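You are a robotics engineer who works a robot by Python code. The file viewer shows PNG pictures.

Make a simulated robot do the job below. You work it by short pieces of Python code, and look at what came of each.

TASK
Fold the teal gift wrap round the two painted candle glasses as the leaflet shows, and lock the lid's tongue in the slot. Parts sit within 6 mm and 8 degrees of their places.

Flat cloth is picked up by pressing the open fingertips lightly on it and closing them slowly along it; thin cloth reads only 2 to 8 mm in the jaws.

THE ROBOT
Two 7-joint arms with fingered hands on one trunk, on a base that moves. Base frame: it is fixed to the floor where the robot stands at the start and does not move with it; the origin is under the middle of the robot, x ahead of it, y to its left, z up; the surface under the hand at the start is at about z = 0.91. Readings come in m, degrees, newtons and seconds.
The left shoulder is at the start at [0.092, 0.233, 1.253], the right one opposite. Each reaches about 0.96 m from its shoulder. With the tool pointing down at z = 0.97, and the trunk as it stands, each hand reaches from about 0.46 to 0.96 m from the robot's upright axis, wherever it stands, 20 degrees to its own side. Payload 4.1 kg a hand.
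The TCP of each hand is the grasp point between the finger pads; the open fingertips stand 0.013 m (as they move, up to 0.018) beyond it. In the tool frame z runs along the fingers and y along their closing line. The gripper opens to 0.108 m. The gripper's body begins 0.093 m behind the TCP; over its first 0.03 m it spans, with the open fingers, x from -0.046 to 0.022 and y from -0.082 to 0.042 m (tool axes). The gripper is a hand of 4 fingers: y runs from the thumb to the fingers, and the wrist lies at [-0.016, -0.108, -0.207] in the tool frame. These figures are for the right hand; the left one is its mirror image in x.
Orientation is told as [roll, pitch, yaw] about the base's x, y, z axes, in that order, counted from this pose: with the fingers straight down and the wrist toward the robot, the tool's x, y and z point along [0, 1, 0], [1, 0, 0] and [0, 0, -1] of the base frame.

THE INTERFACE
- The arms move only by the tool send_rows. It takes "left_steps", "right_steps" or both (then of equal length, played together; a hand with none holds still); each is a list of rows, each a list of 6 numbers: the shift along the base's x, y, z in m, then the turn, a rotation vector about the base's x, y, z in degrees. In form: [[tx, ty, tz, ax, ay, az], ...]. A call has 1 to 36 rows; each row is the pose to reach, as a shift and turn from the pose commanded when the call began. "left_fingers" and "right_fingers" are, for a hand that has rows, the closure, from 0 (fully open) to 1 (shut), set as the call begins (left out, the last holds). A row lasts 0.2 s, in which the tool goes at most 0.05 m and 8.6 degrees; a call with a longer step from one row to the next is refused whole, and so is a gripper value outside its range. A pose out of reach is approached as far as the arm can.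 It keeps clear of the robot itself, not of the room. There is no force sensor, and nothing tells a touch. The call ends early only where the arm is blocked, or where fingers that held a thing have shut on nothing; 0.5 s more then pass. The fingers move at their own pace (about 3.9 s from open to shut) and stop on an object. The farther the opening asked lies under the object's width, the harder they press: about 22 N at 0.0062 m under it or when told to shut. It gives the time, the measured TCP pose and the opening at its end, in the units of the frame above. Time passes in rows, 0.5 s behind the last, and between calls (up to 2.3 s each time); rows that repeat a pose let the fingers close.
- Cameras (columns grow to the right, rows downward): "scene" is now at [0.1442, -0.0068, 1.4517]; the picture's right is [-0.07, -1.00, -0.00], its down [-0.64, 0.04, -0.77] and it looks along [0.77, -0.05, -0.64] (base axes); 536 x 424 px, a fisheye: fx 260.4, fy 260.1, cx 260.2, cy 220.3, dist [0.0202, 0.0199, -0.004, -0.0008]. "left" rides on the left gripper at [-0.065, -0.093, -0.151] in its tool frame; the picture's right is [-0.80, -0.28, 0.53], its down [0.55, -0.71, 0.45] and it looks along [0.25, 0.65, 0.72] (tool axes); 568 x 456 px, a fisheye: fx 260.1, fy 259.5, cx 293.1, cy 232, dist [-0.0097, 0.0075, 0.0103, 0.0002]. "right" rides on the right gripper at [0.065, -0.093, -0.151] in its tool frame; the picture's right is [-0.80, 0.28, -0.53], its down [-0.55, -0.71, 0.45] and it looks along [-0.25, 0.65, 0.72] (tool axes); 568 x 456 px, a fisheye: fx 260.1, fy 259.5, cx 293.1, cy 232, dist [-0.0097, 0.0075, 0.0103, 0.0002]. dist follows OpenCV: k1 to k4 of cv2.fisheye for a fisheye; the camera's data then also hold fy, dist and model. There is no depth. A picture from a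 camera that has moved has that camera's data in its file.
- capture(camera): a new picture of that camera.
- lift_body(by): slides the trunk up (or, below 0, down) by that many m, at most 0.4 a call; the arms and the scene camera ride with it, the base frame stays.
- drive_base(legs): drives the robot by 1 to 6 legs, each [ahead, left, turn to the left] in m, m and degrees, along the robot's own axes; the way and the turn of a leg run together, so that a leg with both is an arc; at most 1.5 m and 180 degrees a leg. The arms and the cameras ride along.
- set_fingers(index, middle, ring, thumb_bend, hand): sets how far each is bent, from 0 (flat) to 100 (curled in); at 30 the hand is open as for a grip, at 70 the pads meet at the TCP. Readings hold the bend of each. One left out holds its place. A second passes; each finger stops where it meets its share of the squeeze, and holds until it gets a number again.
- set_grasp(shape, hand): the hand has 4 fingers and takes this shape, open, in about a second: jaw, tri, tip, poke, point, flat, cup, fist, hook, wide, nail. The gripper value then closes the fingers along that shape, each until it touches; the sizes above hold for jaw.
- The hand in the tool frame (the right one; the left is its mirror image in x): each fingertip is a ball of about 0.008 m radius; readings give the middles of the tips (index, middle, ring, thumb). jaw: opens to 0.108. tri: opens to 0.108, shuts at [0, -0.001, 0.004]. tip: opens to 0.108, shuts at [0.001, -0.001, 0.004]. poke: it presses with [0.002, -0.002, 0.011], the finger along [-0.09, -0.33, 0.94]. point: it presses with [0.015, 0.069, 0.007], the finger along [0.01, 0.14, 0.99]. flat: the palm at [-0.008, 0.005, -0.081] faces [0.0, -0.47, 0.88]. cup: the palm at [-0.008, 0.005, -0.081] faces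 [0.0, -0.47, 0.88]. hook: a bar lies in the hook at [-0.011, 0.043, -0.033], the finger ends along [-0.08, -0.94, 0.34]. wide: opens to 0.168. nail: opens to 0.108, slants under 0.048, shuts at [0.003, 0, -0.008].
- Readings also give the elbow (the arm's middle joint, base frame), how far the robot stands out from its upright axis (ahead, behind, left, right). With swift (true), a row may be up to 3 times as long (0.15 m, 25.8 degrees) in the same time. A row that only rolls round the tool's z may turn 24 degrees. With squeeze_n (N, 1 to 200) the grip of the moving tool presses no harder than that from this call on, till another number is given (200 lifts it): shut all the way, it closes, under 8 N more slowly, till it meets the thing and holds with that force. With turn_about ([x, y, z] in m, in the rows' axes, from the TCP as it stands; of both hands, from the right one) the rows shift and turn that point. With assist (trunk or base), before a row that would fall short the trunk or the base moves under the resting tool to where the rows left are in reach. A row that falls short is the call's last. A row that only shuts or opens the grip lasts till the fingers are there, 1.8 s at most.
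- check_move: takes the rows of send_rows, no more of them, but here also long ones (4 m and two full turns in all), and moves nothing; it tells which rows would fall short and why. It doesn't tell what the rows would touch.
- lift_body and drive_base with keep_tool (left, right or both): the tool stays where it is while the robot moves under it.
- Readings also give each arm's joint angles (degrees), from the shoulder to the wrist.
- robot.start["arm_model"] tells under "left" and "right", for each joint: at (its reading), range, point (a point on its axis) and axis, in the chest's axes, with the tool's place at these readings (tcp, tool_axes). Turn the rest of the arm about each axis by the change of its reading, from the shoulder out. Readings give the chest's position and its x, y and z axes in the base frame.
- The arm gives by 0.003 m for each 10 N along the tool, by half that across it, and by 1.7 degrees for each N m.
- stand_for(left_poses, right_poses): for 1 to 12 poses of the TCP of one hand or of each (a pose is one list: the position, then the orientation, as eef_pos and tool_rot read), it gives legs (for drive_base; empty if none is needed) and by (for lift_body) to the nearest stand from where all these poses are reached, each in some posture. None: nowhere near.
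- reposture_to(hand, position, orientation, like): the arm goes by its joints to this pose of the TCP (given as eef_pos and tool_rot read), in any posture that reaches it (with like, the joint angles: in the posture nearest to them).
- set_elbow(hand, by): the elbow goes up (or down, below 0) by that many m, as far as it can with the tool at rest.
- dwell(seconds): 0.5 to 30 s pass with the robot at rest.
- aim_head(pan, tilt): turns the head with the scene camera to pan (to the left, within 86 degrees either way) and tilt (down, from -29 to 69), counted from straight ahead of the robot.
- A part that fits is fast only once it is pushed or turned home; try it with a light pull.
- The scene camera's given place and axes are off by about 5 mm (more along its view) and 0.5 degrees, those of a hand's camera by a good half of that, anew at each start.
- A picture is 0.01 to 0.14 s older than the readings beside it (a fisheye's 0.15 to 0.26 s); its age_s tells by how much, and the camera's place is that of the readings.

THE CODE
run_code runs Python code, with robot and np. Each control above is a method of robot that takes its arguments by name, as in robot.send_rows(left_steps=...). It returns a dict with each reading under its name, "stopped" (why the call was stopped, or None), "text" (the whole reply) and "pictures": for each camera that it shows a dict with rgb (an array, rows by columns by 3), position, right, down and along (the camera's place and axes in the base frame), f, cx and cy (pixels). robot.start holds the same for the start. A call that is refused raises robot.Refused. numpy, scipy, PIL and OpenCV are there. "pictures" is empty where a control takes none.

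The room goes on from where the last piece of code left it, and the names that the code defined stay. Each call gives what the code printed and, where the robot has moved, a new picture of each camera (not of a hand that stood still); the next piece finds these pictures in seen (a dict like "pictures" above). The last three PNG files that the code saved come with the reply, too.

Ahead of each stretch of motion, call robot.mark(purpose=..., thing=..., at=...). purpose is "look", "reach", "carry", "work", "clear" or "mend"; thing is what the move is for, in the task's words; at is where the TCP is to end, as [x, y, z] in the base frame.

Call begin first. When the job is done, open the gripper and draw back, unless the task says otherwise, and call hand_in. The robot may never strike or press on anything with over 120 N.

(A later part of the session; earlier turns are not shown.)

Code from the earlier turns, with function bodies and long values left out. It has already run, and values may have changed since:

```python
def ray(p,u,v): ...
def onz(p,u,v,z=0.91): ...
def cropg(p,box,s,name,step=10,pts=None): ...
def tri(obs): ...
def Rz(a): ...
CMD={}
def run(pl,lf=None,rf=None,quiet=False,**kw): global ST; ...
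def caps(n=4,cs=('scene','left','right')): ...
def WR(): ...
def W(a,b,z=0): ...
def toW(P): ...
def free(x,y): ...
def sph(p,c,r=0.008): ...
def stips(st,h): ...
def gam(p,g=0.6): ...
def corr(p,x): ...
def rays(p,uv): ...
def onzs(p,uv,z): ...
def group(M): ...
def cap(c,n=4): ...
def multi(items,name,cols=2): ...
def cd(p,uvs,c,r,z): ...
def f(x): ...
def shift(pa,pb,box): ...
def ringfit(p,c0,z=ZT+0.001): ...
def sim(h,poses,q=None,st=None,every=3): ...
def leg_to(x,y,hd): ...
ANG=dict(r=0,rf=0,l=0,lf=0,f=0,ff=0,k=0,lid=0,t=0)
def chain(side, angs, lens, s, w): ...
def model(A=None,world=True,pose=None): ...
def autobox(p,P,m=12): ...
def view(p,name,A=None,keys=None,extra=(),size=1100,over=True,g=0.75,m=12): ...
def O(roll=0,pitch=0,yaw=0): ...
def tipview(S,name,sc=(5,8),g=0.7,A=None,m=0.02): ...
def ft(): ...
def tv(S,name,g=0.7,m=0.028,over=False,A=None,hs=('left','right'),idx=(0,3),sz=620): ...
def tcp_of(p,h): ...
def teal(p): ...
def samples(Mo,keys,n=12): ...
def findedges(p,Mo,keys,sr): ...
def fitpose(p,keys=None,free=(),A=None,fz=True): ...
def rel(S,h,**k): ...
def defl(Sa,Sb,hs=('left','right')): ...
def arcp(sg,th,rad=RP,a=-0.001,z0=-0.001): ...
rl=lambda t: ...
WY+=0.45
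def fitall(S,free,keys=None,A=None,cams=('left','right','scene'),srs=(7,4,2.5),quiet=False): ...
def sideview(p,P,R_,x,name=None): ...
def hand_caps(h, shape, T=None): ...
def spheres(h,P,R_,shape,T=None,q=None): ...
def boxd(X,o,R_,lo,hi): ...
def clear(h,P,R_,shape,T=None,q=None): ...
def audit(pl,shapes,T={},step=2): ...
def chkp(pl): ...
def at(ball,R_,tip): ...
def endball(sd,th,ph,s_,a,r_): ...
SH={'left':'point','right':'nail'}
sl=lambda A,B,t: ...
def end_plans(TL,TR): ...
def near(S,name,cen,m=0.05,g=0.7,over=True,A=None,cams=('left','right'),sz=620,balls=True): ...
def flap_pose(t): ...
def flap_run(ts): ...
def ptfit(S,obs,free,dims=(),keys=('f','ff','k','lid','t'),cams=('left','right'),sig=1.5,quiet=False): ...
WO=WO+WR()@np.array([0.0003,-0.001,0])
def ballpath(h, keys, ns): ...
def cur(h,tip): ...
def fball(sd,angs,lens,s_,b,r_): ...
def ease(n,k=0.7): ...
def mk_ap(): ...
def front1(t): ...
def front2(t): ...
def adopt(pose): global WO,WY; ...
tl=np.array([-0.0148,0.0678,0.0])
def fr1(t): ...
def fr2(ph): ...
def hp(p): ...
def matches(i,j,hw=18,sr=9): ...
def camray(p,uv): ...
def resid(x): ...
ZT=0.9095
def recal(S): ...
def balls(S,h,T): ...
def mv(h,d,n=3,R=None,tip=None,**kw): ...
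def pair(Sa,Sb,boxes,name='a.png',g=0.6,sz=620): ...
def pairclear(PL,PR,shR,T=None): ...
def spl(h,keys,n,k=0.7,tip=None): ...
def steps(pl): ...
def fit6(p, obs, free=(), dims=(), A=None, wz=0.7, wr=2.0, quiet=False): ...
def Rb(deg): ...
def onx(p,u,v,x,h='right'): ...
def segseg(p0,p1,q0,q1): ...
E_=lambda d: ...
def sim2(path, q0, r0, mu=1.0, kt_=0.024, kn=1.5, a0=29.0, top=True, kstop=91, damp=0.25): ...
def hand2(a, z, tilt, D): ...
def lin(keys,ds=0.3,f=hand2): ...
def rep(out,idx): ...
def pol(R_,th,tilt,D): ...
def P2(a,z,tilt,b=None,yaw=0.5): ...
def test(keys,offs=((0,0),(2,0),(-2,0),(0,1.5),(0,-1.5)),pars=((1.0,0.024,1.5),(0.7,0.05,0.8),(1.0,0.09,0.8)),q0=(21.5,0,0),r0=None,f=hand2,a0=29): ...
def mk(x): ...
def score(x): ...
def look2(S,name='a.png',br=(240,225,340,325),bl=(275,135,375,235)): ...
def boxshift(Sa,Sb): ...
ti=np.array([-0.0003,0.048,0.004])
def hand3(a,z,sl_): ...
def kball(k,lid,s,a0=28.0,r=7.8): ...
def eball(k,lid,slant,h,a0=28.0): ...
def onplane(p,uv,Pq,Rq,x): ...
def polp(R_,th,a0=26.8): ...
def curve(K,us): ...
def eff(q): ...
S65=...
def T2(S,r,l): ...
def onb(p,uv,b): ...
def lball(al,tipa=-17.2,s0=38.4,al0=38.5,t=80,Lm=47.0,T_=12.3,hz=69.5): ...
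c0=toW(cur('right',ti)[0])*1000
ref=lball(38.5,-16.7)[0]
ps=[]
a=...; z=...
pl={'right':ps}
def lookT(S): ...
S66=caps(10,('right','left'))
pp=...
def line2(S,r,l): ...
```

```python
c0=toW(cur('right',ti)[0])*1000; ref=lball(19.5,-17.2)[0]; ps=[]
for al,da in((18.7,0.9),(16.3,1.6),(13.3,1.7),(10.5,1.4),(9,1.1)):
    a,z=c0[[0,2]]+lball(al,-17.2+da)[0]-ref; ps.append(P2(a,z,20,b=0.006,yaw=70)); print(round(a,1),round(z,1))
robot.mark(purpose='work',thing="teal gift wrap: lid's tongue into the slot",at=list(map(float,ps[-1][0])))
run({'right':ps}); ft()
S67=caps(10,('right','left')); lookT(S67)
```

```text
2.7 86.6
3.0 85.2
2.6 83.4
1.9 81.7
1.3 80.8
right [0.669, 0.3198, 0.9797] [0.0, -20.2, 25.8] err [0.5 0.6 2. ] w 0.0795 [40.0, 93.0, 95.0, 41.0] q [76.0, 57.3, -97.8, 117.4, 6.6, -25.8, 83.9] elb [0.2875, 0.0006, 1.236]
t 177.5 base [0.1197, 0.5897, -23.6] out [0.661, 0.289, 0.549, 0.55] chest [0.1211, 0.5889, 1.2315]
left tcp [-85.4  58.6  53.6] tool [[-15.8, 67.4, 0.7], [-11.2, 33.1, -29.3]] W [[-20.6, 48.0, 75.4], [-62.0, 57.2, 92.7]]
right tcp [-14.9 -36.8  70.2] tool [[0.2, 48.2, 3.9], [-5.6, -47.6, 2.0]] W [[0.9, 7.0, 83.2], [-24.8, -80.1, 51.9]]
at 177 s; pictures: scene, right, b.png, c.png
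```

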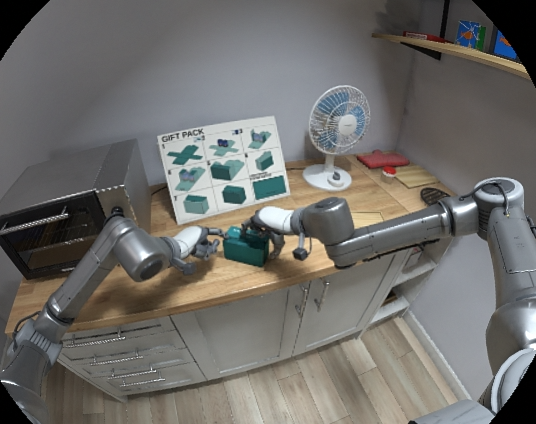

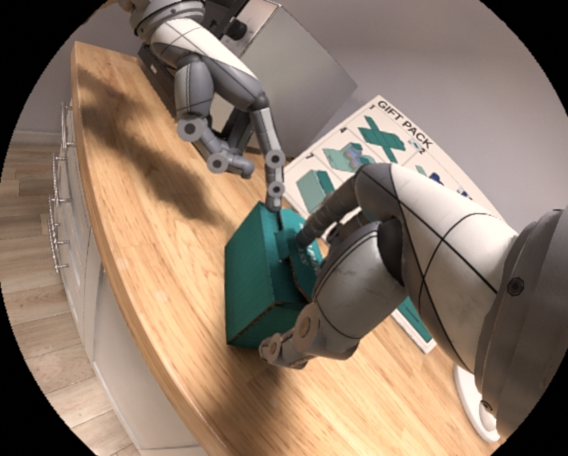

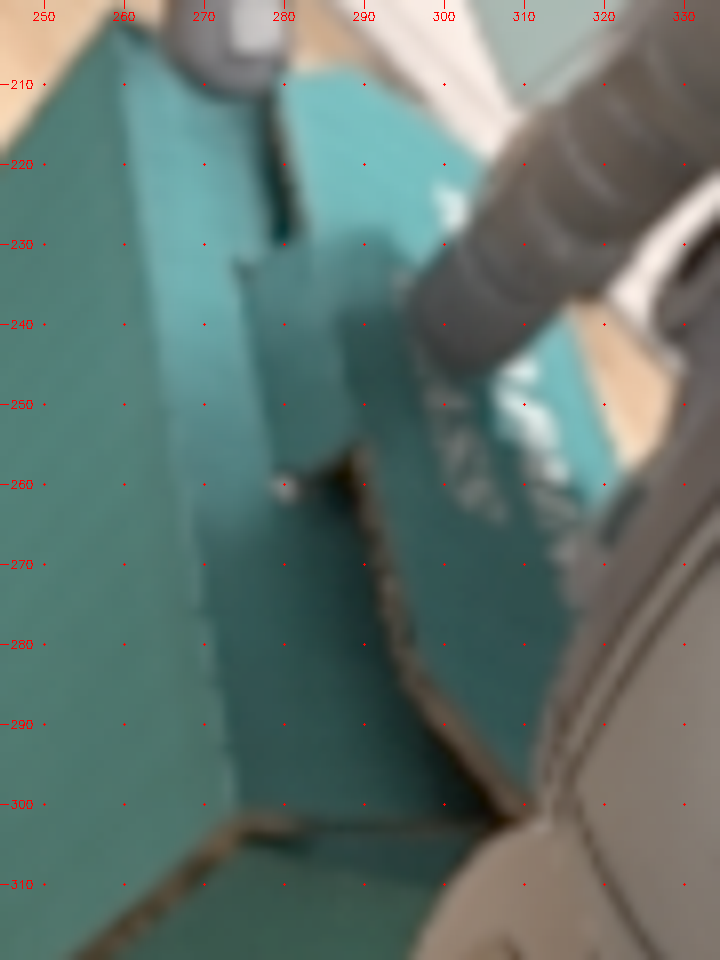

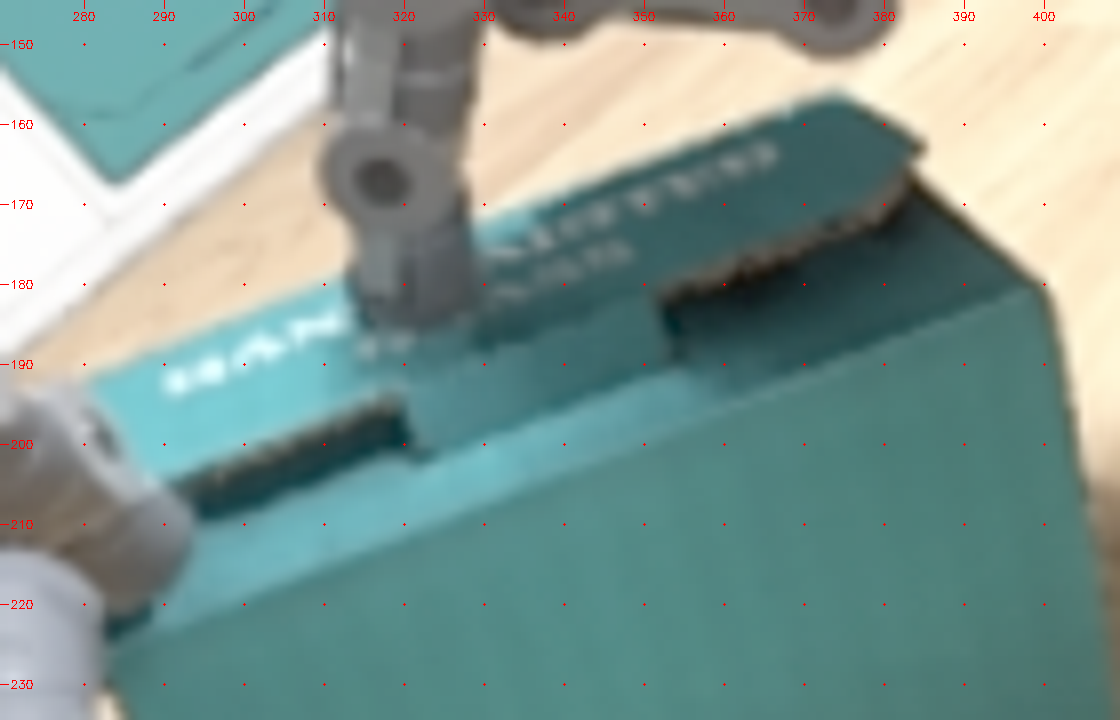

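```python
bl,Rl_,_=cur('left',tl); w0=toW(bl)*1000; print(w0.round(1))
Lp=[(-18.7,50.1,74.5),(-20,51,79),(-24,53.5,83.5),(-31,57,88.5),(-38,60,93),(-42,62,96),(-43,62.5,97),(-43,62.5,97),(-43,62.5,97)]
Rp=[(1.3,80.8),(1.3,80.8),(1.3,80.8),(1.0,80.2),(0.2,78.9),(-0.9,77.3),(-2,75.7),(-2.8,74.2),(-3.1,73.3)]
pl={'left':[at(W(*(np.array(x)/1e3)),Rl_,tl) for x in Lp],'right':[P2(a,z,20,b=0.006,yaw=70) for a,z in Rp]}
audit(pl,SH,step=1)
robot.mark(purpose='work',thing="teal gift wrap: press the lid's tongue home in the slot",at=list(map(float,pl['right'][-1][0])))
run(pl); ft()
S68=caps(10,('right','left')); ANG.update(k=89,lid=90,t=85)
near(S68,'a.png',W(0.0,0.0,0.045),m=0.085)
cropg(gam(S68['right'],0.6),(215,180,345,360),6,'b.png'); cropg(gam(S68['left'],0.6),(270,145,420,290),7,'c.png')
```

```text
[-18.5  50.   70.5]
{'l:counter': (59, 'elbow', 0), 'l:counter2': (59, 'elbow', 0), 'l:mw': (41, 'wrist', 0), 'l:glass': (11, 'i_tip', 0), 'r:counter': (34, 't_tip', 8), 'r:counter2': (49, 't_mid', 8), 'r:glass': (10, 'i_tip', 8), 'hands': (33, 'i_tip', 'i_tip', 0)}
left q end [  31.   46.  -23.  122. -136.   69. -140.] max err 0.0
right q end [ 75.  57. -98. 118.   6. -26.  84.] max err 0.0
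left [0.6772, 0.4617, 0.9864] [-15.0, -14.9, -39.9] err [-0.6 -1.4  1.1] w 0.1036 [28.0, 99.0, 100.0, 99.0] q [30.9, 45.9, -22.3, 122.6, -135.7, 68.8, -139.9] elb [0.5747, 0.9226, 1.0183]
right [0.6671, 0.3239, 0.9758] [0.1, -20.9, 25.8] err [1.7 1.6 5.7] w 0.0808 [39.0, 93.0, 95.0, 41.0] q [74.3, 57.1, -96.7, 117.6, 4.9, -26.6, 84.2] elb [0.2903, 0.0015, 1.2268]
t 180.3 base [0.1197, 0.5897, -23.6] out [0.657, 0.289, 0.568, 0.552] chest [0.1203, 0.5884, 1.2308]
left tcp [-107.8   70.8   76.9] tool [[-14.7, 68.1, 0.8], [-11.2, 33.1, -29.3]] W [[-41.9, 61.2, 97.3], [-83.7, 69.3, 115.6]]
right tcp [-19.2 -35.2  66.3] tool [[-0.3, 48.6, 3.8], [-5.6, -47.6, 2.0]] W [[-2.8, 8.6, 80.1], [-28.9, -78.2, 47.4]]
at 180 s; pictures: scene, right, left, a.png, b.png, c.png
```

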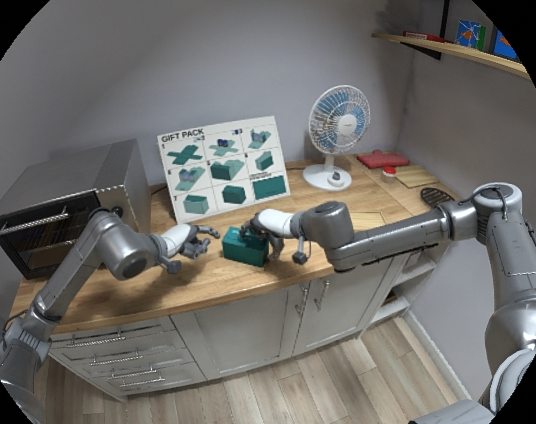

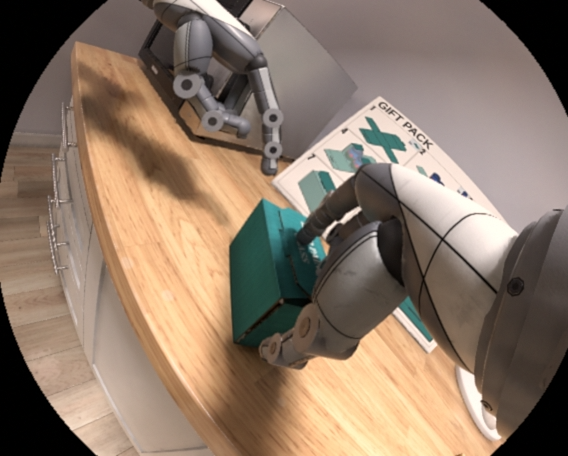

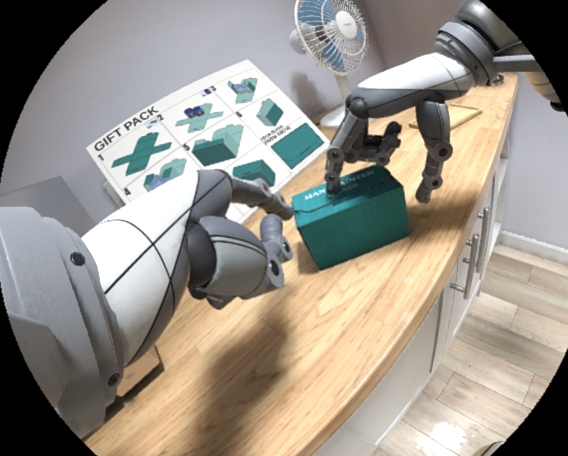

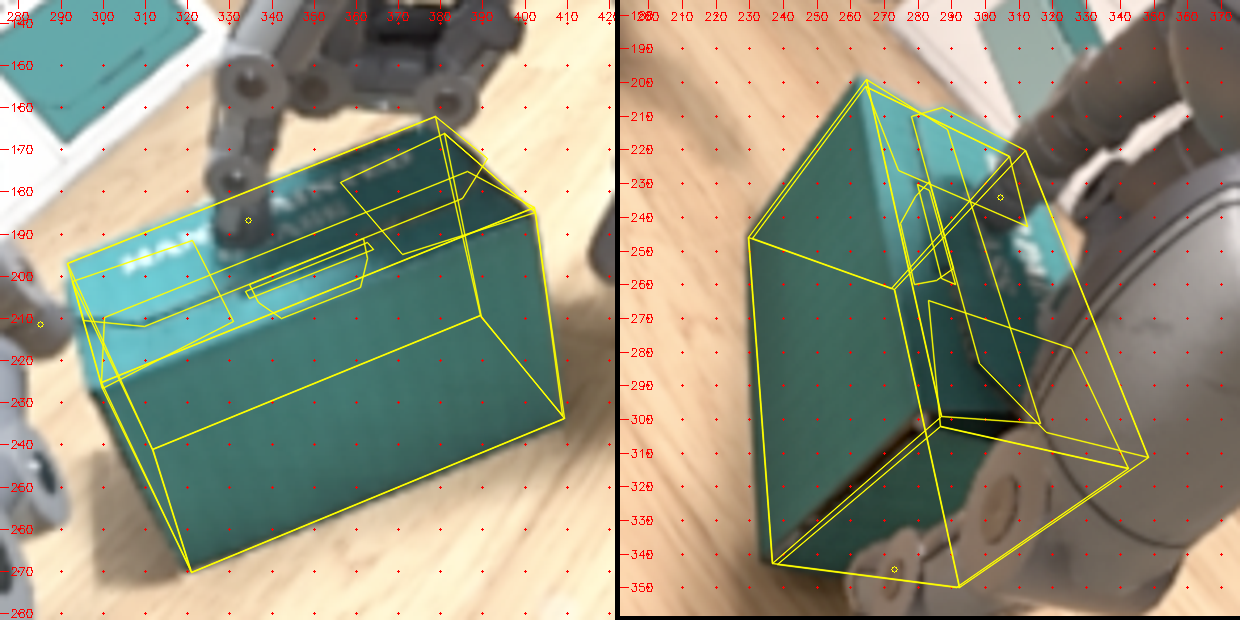

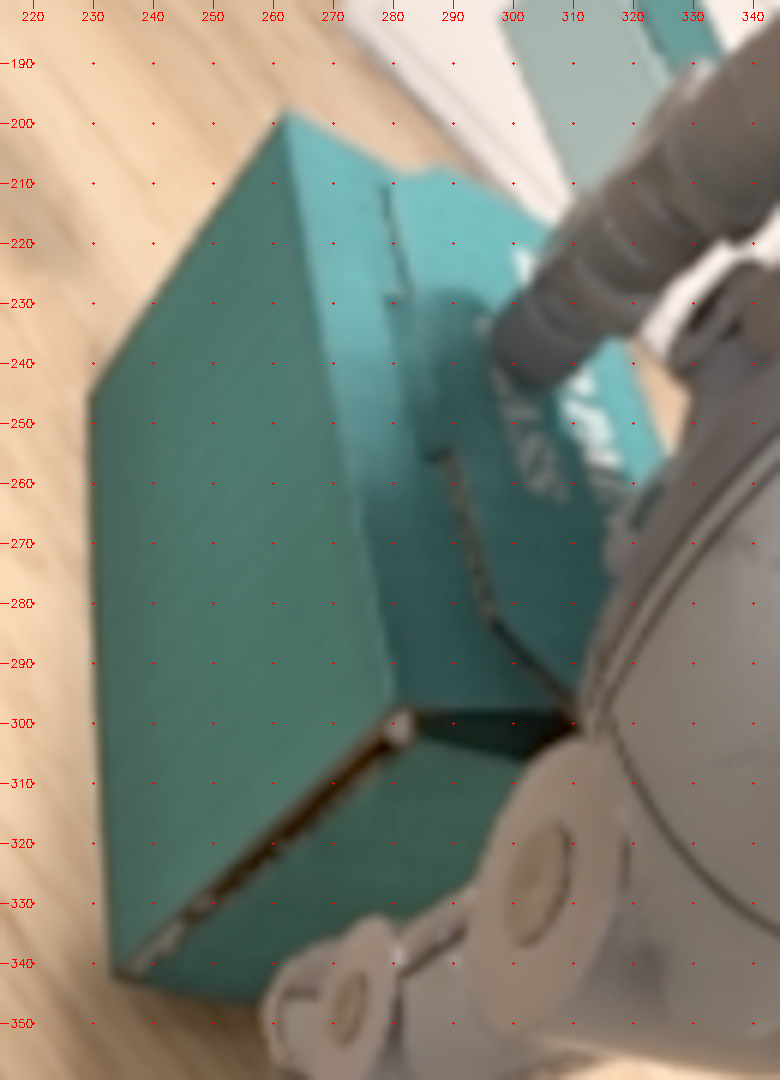

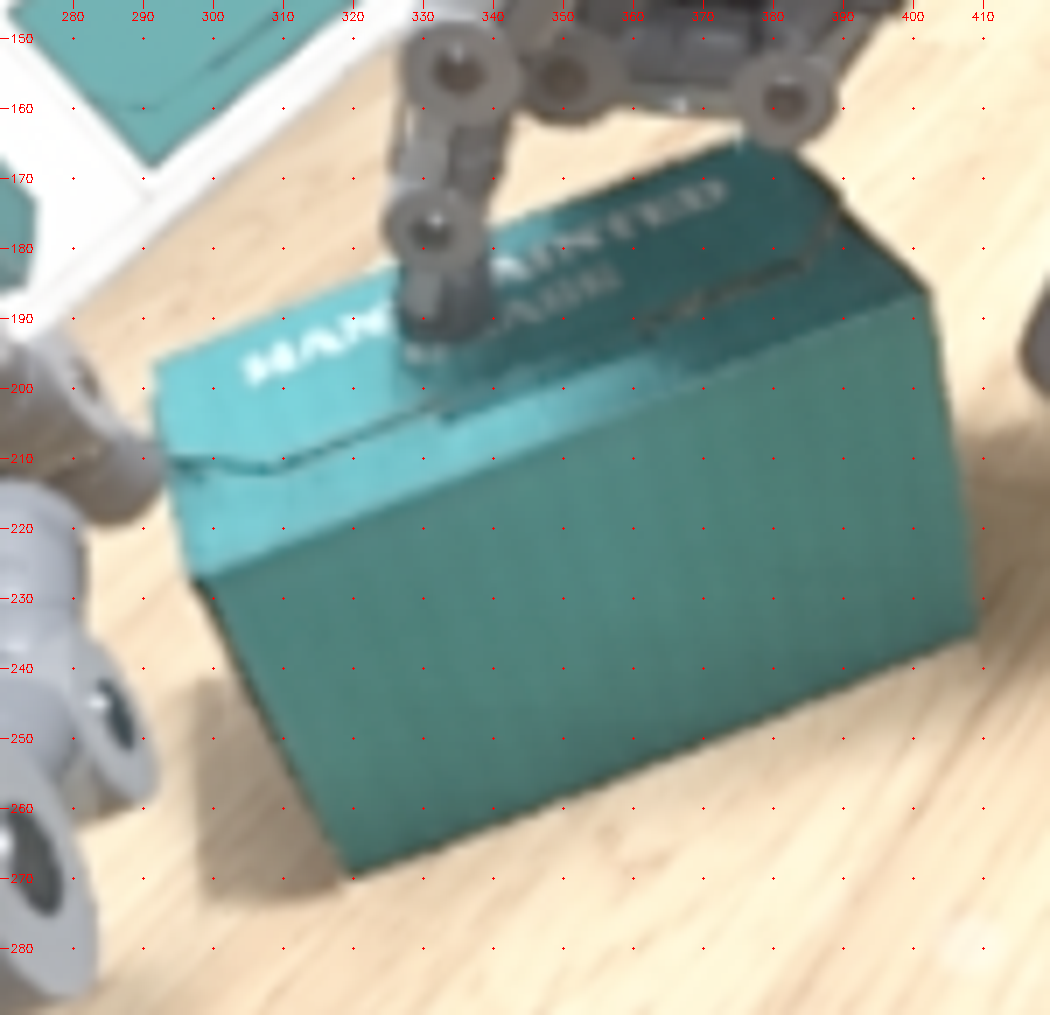

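```python
pp={'FL':((262,197.5),(296.8,227.3)),'FR':((281,298),(402.5,186)),'lidL':((278.3,210),(308,211.3)),'lidR':((296.3,282),(384.5,181.5)),'rootL':((283,228.5),(331,202)),'rootR':((289,254.3),(360.5,190.3)),'slotL':((279.5,229.5),(333,204.7)),'BL':((229,246),(319.5,270.5)),'BR':((233,342),(409.5,235))}
for k,(r,l) in pp.items(): print(k,T2(S68,r,l))
print('ball',T2(S68,(304,237.5),(333,187)))
print([onb(S68['right'],uv,-55).tolist() for uv in((285,298),(305,298),(284,301.5),(303,306.5))])
print('back corners',onb(S68['left'],(291.5,196),56),onb(S68['left'],(378,163.5),-56))
multi([(gam(S68['right'],0.45),(262,200,322,315),9),(gam(S68['left'],0.45),(300,165,400,225),6)],'a.png')
```

```text
FL (array([-29.7,  59.2,  68.2]), 0.0005)
FR (array([-31.4, -54.9,  67.8]), 0.0004)
lidL (array([-16.2,  43.4,  72. ]), 0.0005)
lidR (array([-18.5, -41.2,  72.4]), 0.0005)
rootL (array([-15.6,  18.2,  71.4]), 0.0007)
rootR (array([-17.8, -14.2,  72.4]), 0.0008)
slotL (array([-18.2,  17.4,  69.3]), 0.0005)
BL (array([-27.9,  57.4,  -0.3]), 0.0006)
BR (array([-31. , -55.4,   0.3]), 0.0005)
ball (array([ 0.8,  9.4, 77.2]), 0.001)
[[-29.1, -55.0, 68.4], [-16.1, -55.0, 73.2], [-27.3, -55.0, 64.8], [-10.5, -55.0, 64.3]]
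back corners [36.3 56.  68.9] [ 33.3 -56.   68. ]
at 180 s; pictures: a.png
```

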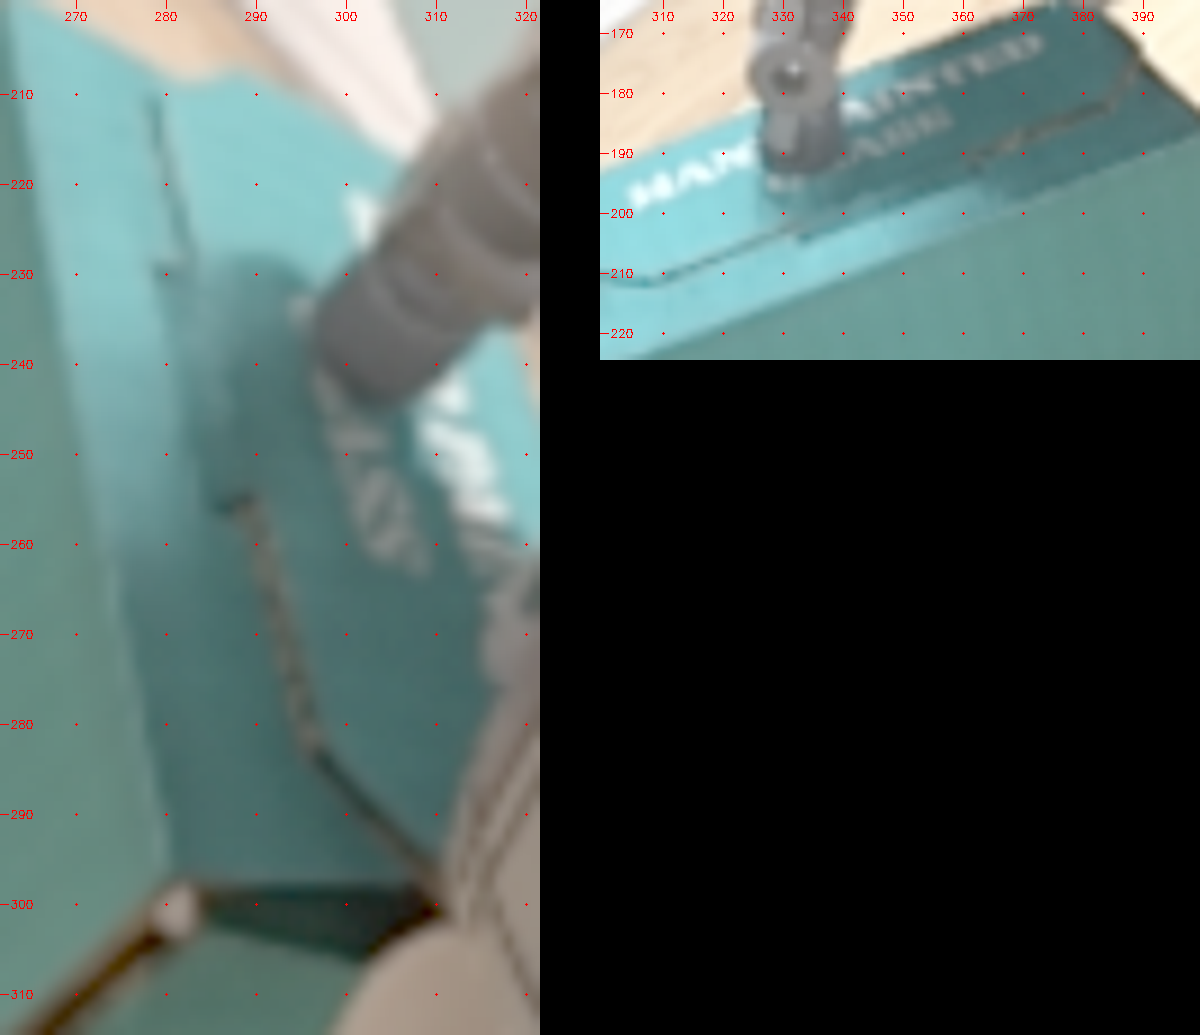

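```python
ps=[P2(a,z,20,b=0.006,yaw=70) for a,z in((-3.3,72.2),(-3.6,70.5),(-3.8,69.3))]
run({'right':ps}); ft()
S69=caps(10,('right','left'))
pair(S68,S69,[('right',(240,190,340,320)),('left',(285,150,415,240))],'a.png',g=0.5)
```

```text
right [0.6659, 0.3236, 0.974] [0.1, -21.4, 25.8] err [1.  0.8 7.9] w 0.0805 [39.0, 93.0, 95.0, 41.0] q [73.3, 56.9, -96.0, 117.5, 4.0, -26.6, 84.3] elb [0.2854, 0.0019, 1.2201]
t 181.4 base [0.1197, 0.5897, -23.6] out [0.656, 0.289, 0.568, 0.553] chest [0.1202, 0.5891, 1.2315]
left tcp [-108.1   70.6   76.9] tool [[-14.7, 68.1, 0.8], [-11.2, 33.1, -29.3]] W [[-42.2, 61.0, 97.3], [-83.9, 69.2, 115.6]]
right tcp [-19.8 -36.3  64.5] tool [[-0.3, 48.6, 3.8], [-5.6, -47.6, 2.0]] W [[-3.5, 7.4, 78.7], [-29.5, -79.1, 45.3]]
at 181 s; pictures: scene, a.png
```

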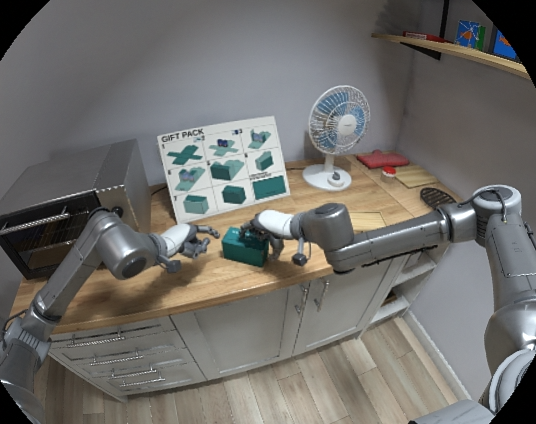

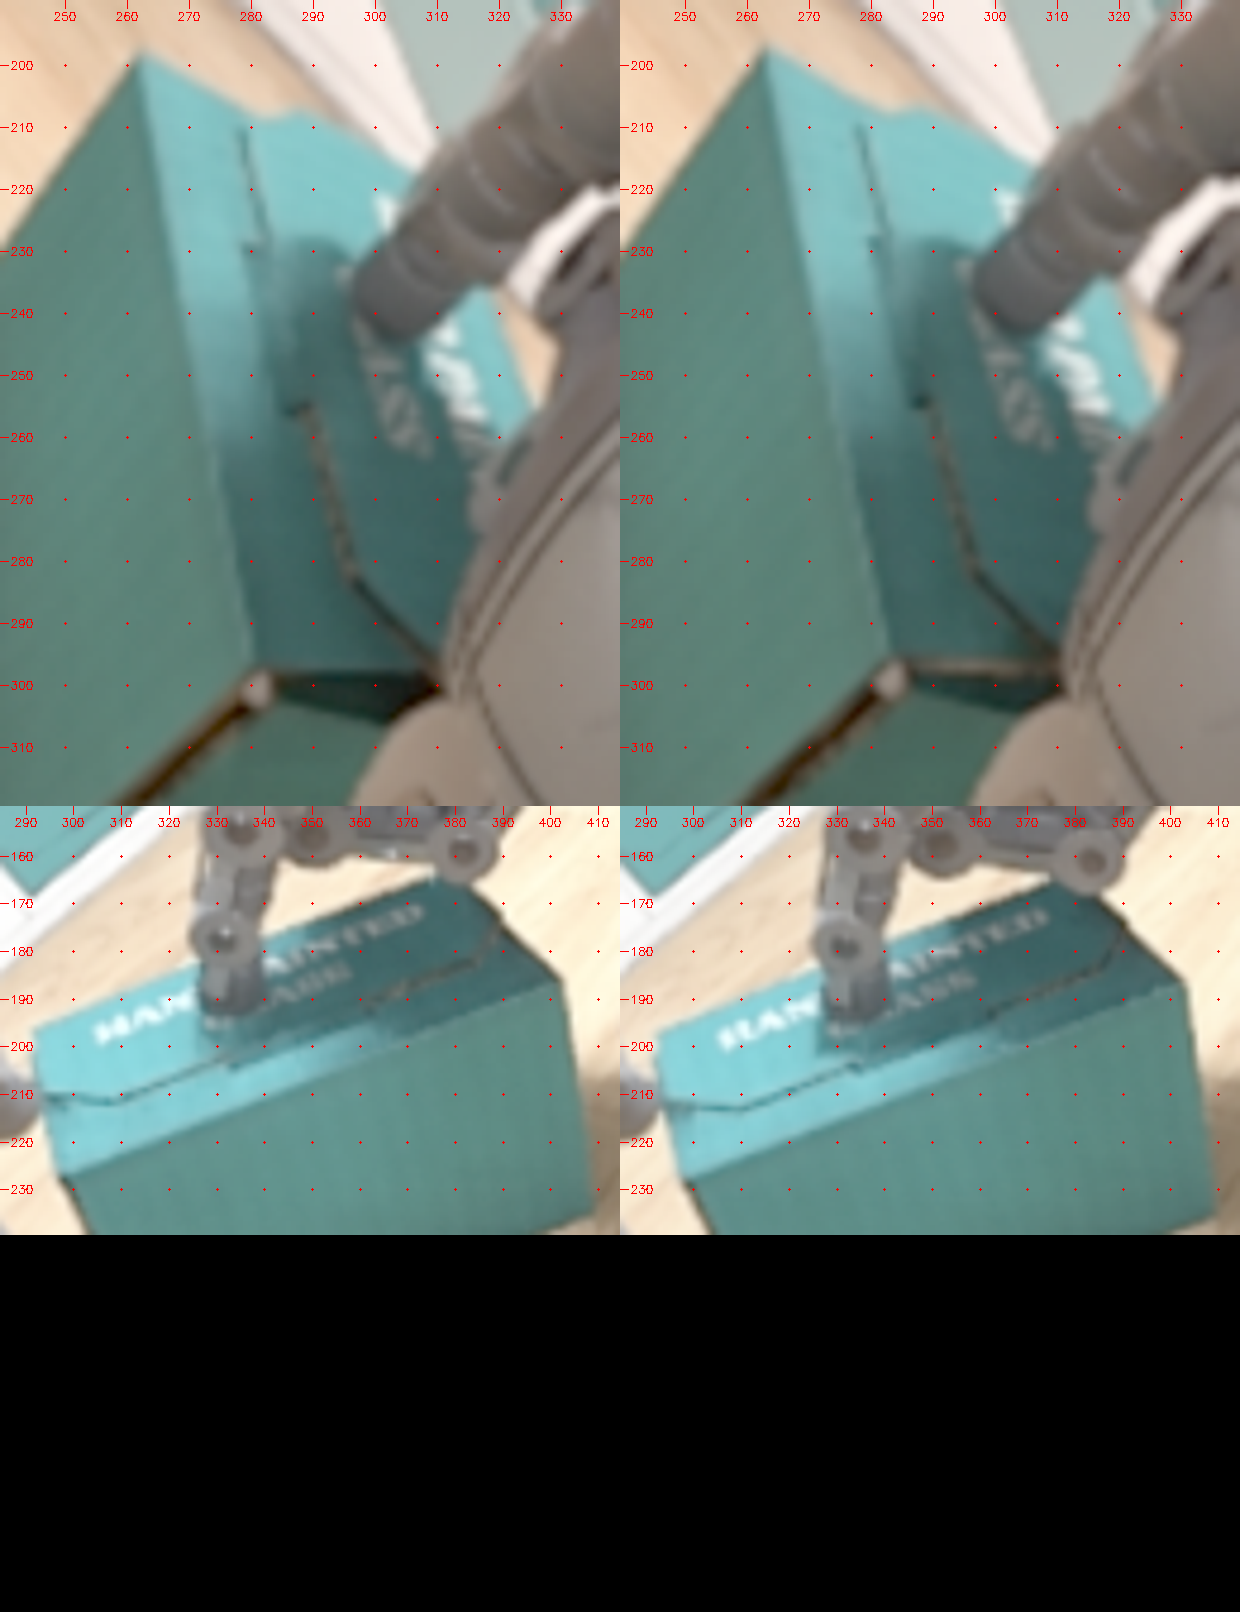

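```python
ps=[P2(a,z,20,b=0.006,yaw=70) for a,z in((-3.7,71.5),(-3.5,75.5),(-3.2,79.5),(-3,82.5),(-3,84))]
robot.mark(purpose='clear',thing="teal gift wrap: let go of the lid",at=list(map(float,ps[-1][0])))
run({'right':ps}); ft()
S70=caps(10,('right','left'))
multi([(gam(S[c],0.5),b,5) for c,b in(('right',(225,185,350,325)),('left',(285,145,415,280))) for S in(S69,S70)],'a.png')
```

```text
right [0.6666, 0.3239, 0.9808] [0.1, -20.0, 25.9] err [ 1.1  1.7 -0. ] w 0.0786 [43.0, 93.0, 95.0, 41.0] q [76.3, 57.4, -97.7, 118.3, 7.2, -26.7, 83.6] elb [0.2896, 0.0023, 1.2377]
t 182.9 base [0.1197, 0.5897, -23.6] out [0.657, 0.289, 0.569, 0.55] chest [0.1222, 0.5883, 1.2306]
left tcp [-107.6   71.3   76.8] tool [[-14.7, 68.1, 0.8], [-11.2, 33.1, -29.3]] W [[-41.7, 61.7, 97.3], [-83.5, 69.9, 115.5]]
right tcp [-19.5 -35.6  71.3] tool [[0.0, 42.9, 4.9], [-5.6, -47.6, 2.0]] W [[-5.2, 3.9, 81.4], [-29.3, -78.9, 53.1]]
at 183 s; pictures: scene, right, a.png
```

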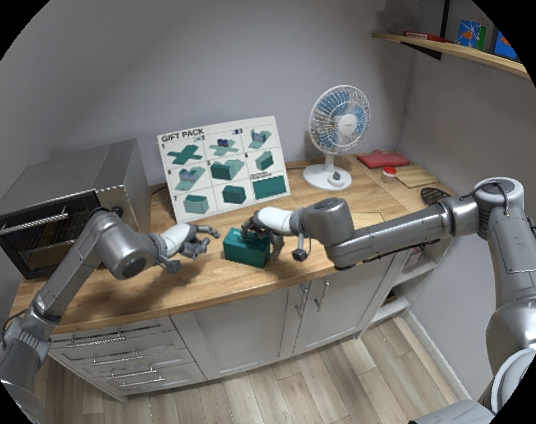

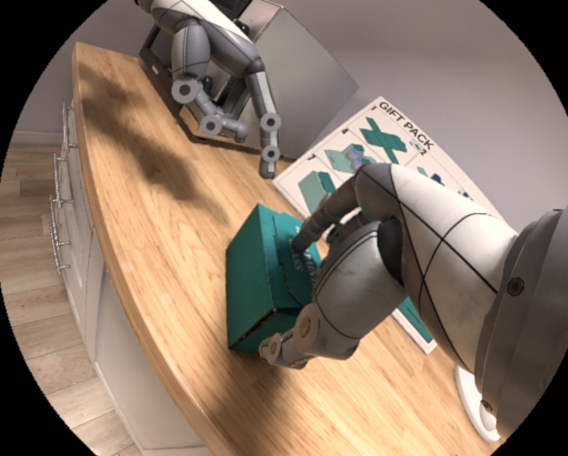

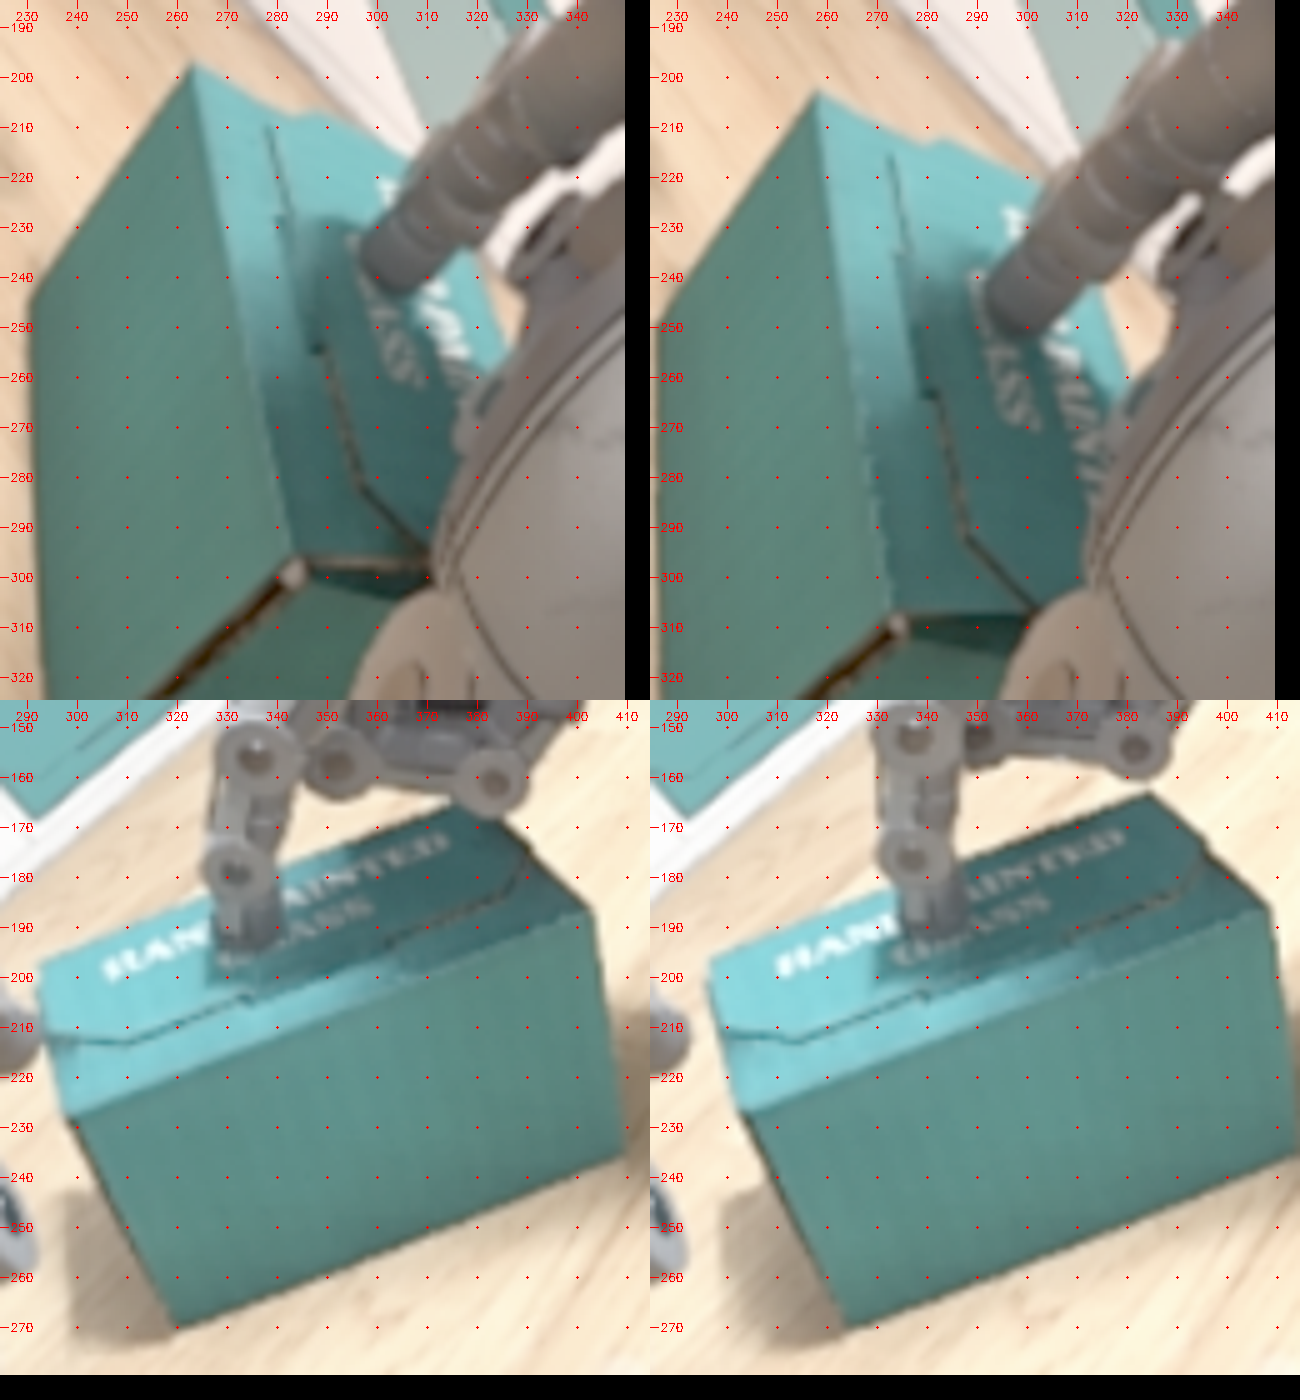

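```python
P0,R0c=CMD['right']
pl={'right':[(P0+WR()@np.array([0.004,-0.02*e**2,0.04*e]),sl(R0c,O(0,-16,76),e)) for e in ease(6)]}
pl['right']=[(p-WR()@np.array([0.004*(1-e),0,0]),R_) for (p,R_),e in zip(pl['right'],ease(6))]
audit(pl,SH,step=1)
robot.mark(purpose='clear',thing="teal gift wrap",at=list(map(float,pl['right'][-1][0])))
run(pl,rf=0.0); ft()
S71=caps(10)
cropg(gam(S71['right'],0.55),(200,205,340,375),6.5,'b.png'); cropg(gam(S71['left'],0.55),(280,145,430,285),7.5,'c.png'); cropg(gam(S71['scene'],0.55),(205,205,295,280),11,'a.png')
```

```text
{'r:counter': (49, 't_tip', 0), 'r:glass': (22, 'i_tip', 0), 'hands': (56, 'i_tip', 'i_mid', 0)}
right q end [  91.   62. -108.  120.   19.  -16.   78.] max err 0.0
right [0.6564, 0.3061, 1.0203] [0.1, -16.3, 31.6] err [ 2.   1.  -0.5] w 0.1042 [30.0, 93.0, 95.0, 33.0] q [89.3, 61.9, -106.7, 119.8, 18.9, -17.0, 77.4] elb [0.2792, 0.0021, 1.3137]
t 184.5 base [0.1197, 0.5897, -23.6] out [0.656, 0.289, 0.569, 0.555] chest [0.1222, 0.5881, 1.2307]
left tcp [-107.6   71.3   76.6] tool [[-14.7, 68.1, 0.8], [-11.2, 33.1, -29.3]] W [[-41.7, 61.7, 97.1], [-83.4, 69.8, 115.3]]
right tcp [-14.5 -55.5 110.8] tool [[-0.1, 60.3, 3.2], [-6.5, -60.4, 2.3]] W [[0.2, 1.5, 124.7], [-22.3, -112.6, 91.6]]
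at 185 s; pictures: scene, right, b.png, c.png, a.png
```

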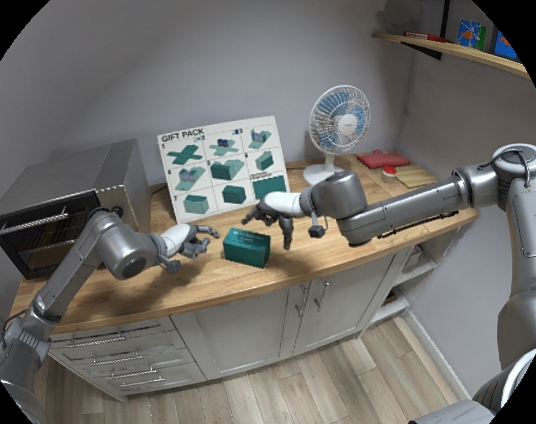

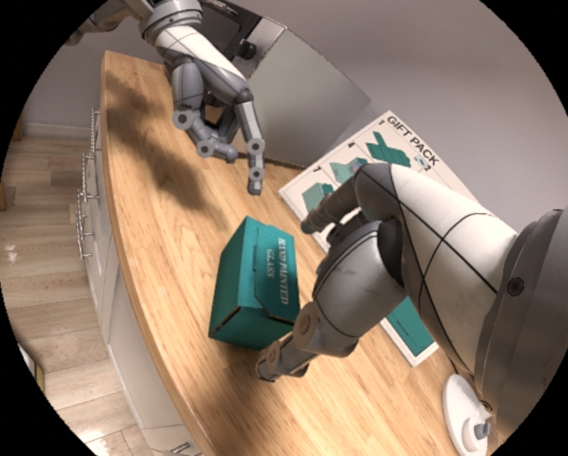

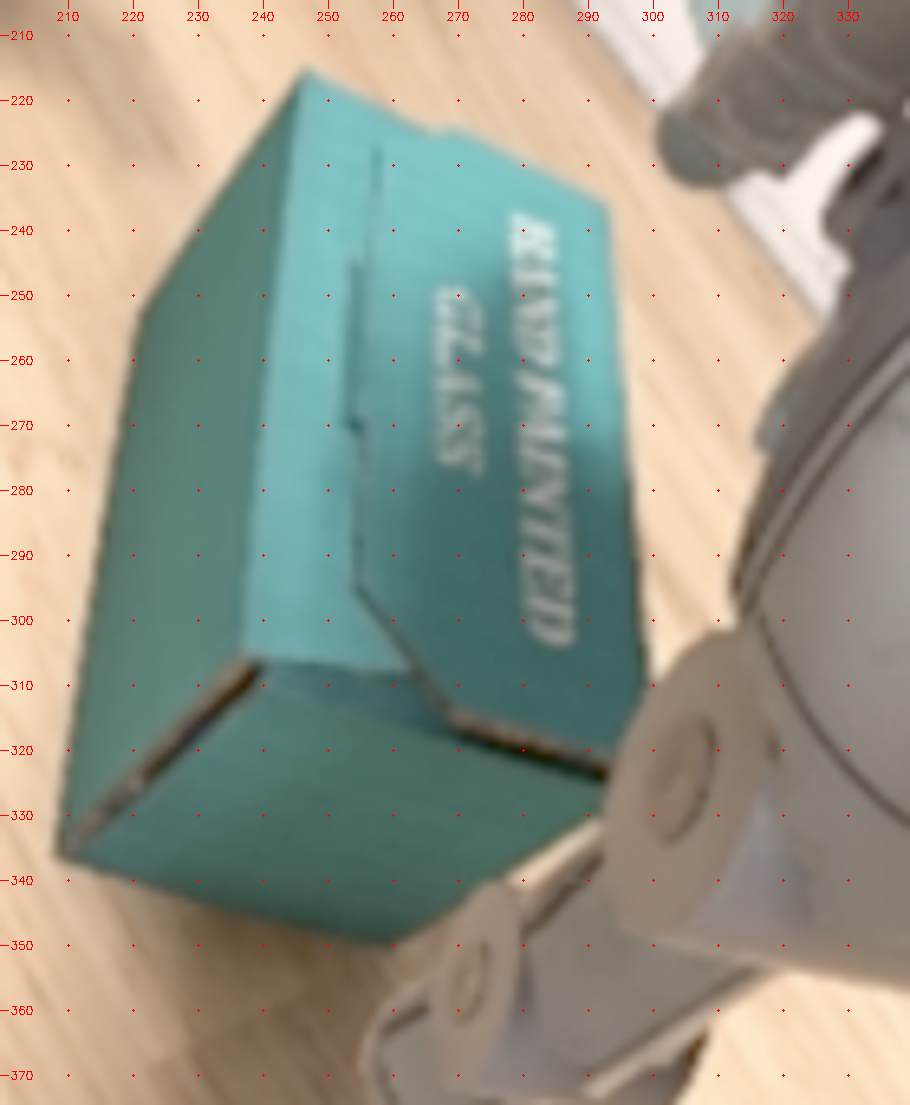

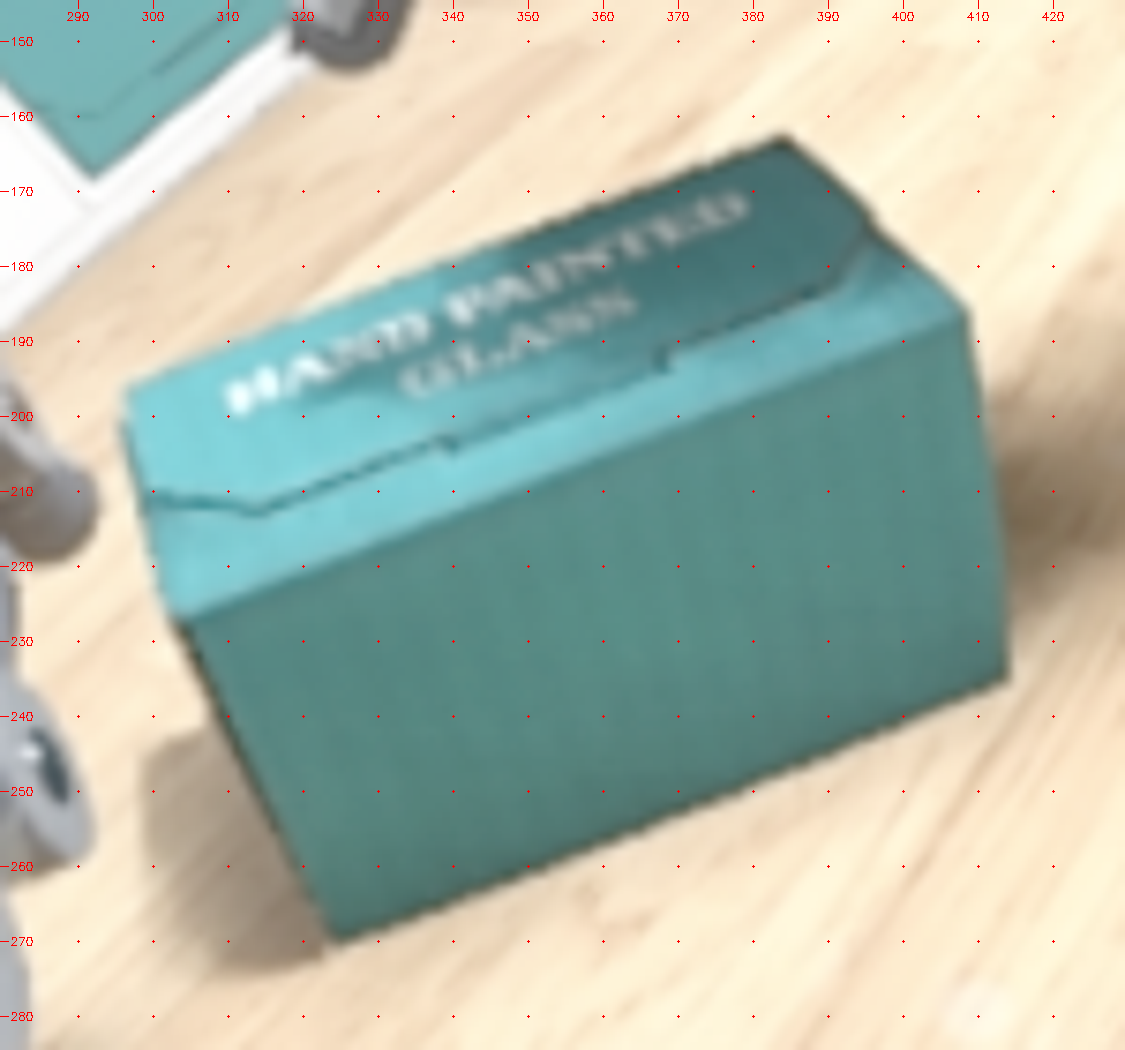

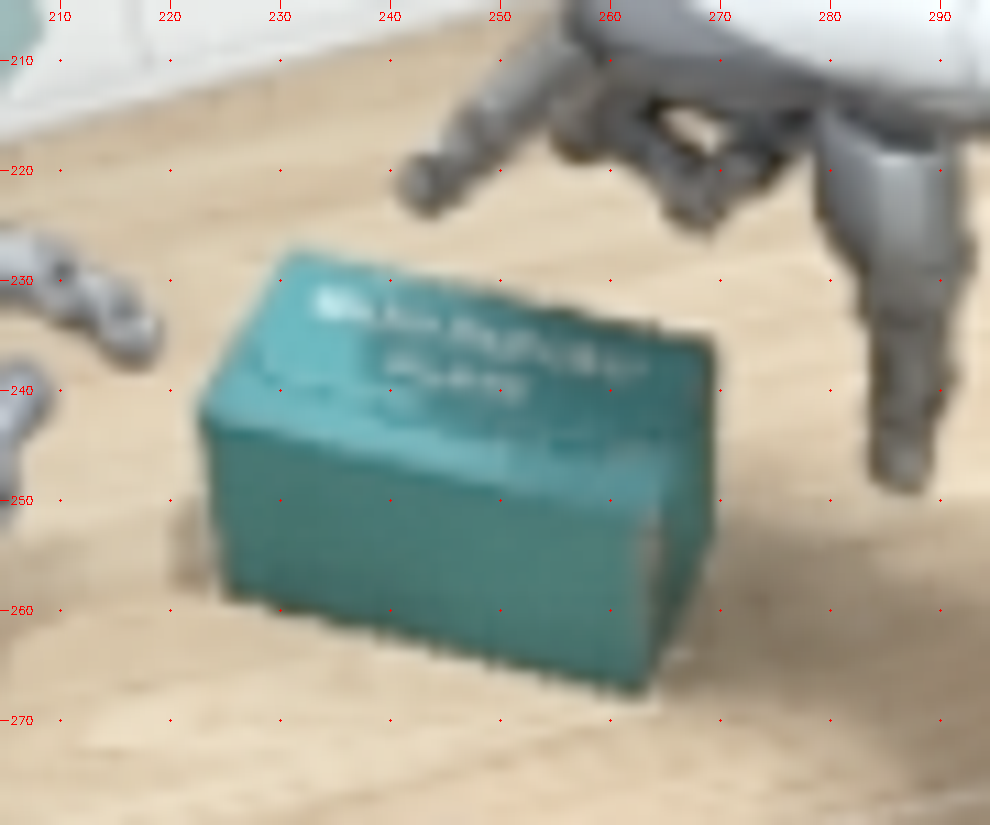

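```python
pp={'FL':((246.3,215),(303,227.3)),'FR':((237,305),(408.7,186)),'BL':((221,253),(324.5,270.5)),'BR':((208,336.3),(414.5,235.3)),'KL':((293,235.7),(296,196.3)),'lidL':((257.5,227),(313.7,213)),'lidR':((254.5,295),(390.5,182.8)),'chR':((268.5,314),(396.5,173.5)),'slotL':((254,244.5),(339.5,204.5))}
X={k:T2(S71,r,l)[0] for k,(r,l) in pp.items()}
d=X['BL']-X['BR']; yaw=np.degrees(np.arctan2(-d[0],d[1])); Rq=Rz(yaw); c=(X['BL']+X['BR'])/2+Rq@np.array([29.3,0,0]); c[2]=0
print('pose',c.round(1),round(yaw,1))
for k,v in X.items(): print(k,((v-c)@Rq).round(1))
WO0,WY0=WO.copy(),WY; adopt([c[0],c[1],0,yaw])
def ona(p,uv,a):
    o=toW(p['position']); d=ray(p,*uv)@WR(); return ((o+d*(a/1e3-o[0])/d[0])*1000).round(1)
zz=lambda p,uv,z:(toW(onz(p,*uv,z=ZT+z/1e3))*1000).round(1)
print('right end wall top',zz(S71['right'],(240,310),65),zz(S71['right'],(268,318),65),zz(S71['right'],(292,325.5),65),'bottom back',zz(S71['right'],(259.5,350.5),0))
print('left end wall top',zz(S71['left'],(295.5,201),65),zz(S71['left'],(298.5,214),65),zz(S71['left'],(301.5,226.5),65))
ANG.update(f=89,ff=89,k=89,lid=89,t=88,l=90,r=90)
near(S71,'a.png',W(0,0,0.04),m=0.085,balls=False)
```

```text
pose [-2.5 -3.8  0. ] -1.3
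FL [-31.   57.4  68.5]
FR [-31.3 -55.7  68.8]
BL [-29.3  56.1   1.1]
BR [-29.3 -56.1   0.3]
KL [28.1 56.  72.2]
lidL [-17.9  43.1  71.2]
lidR [-17.3 -41.9  71. ]
chR [ -3.8 -55.7  70.8]
slotL [-20.3  16.   70.8]
right end wall top [-25.8 -55.9  65. ] [  0.2 -55.   65. ] [ 24.8 -55.5  65. ] bottom back [ 29.7 -55.6   0. ]
left end wall top [28.8 58.5 65. ] [-0.8 58.8 65. ] [-25.   58.8  65. ]
at 185 s; pictures: a.png
```

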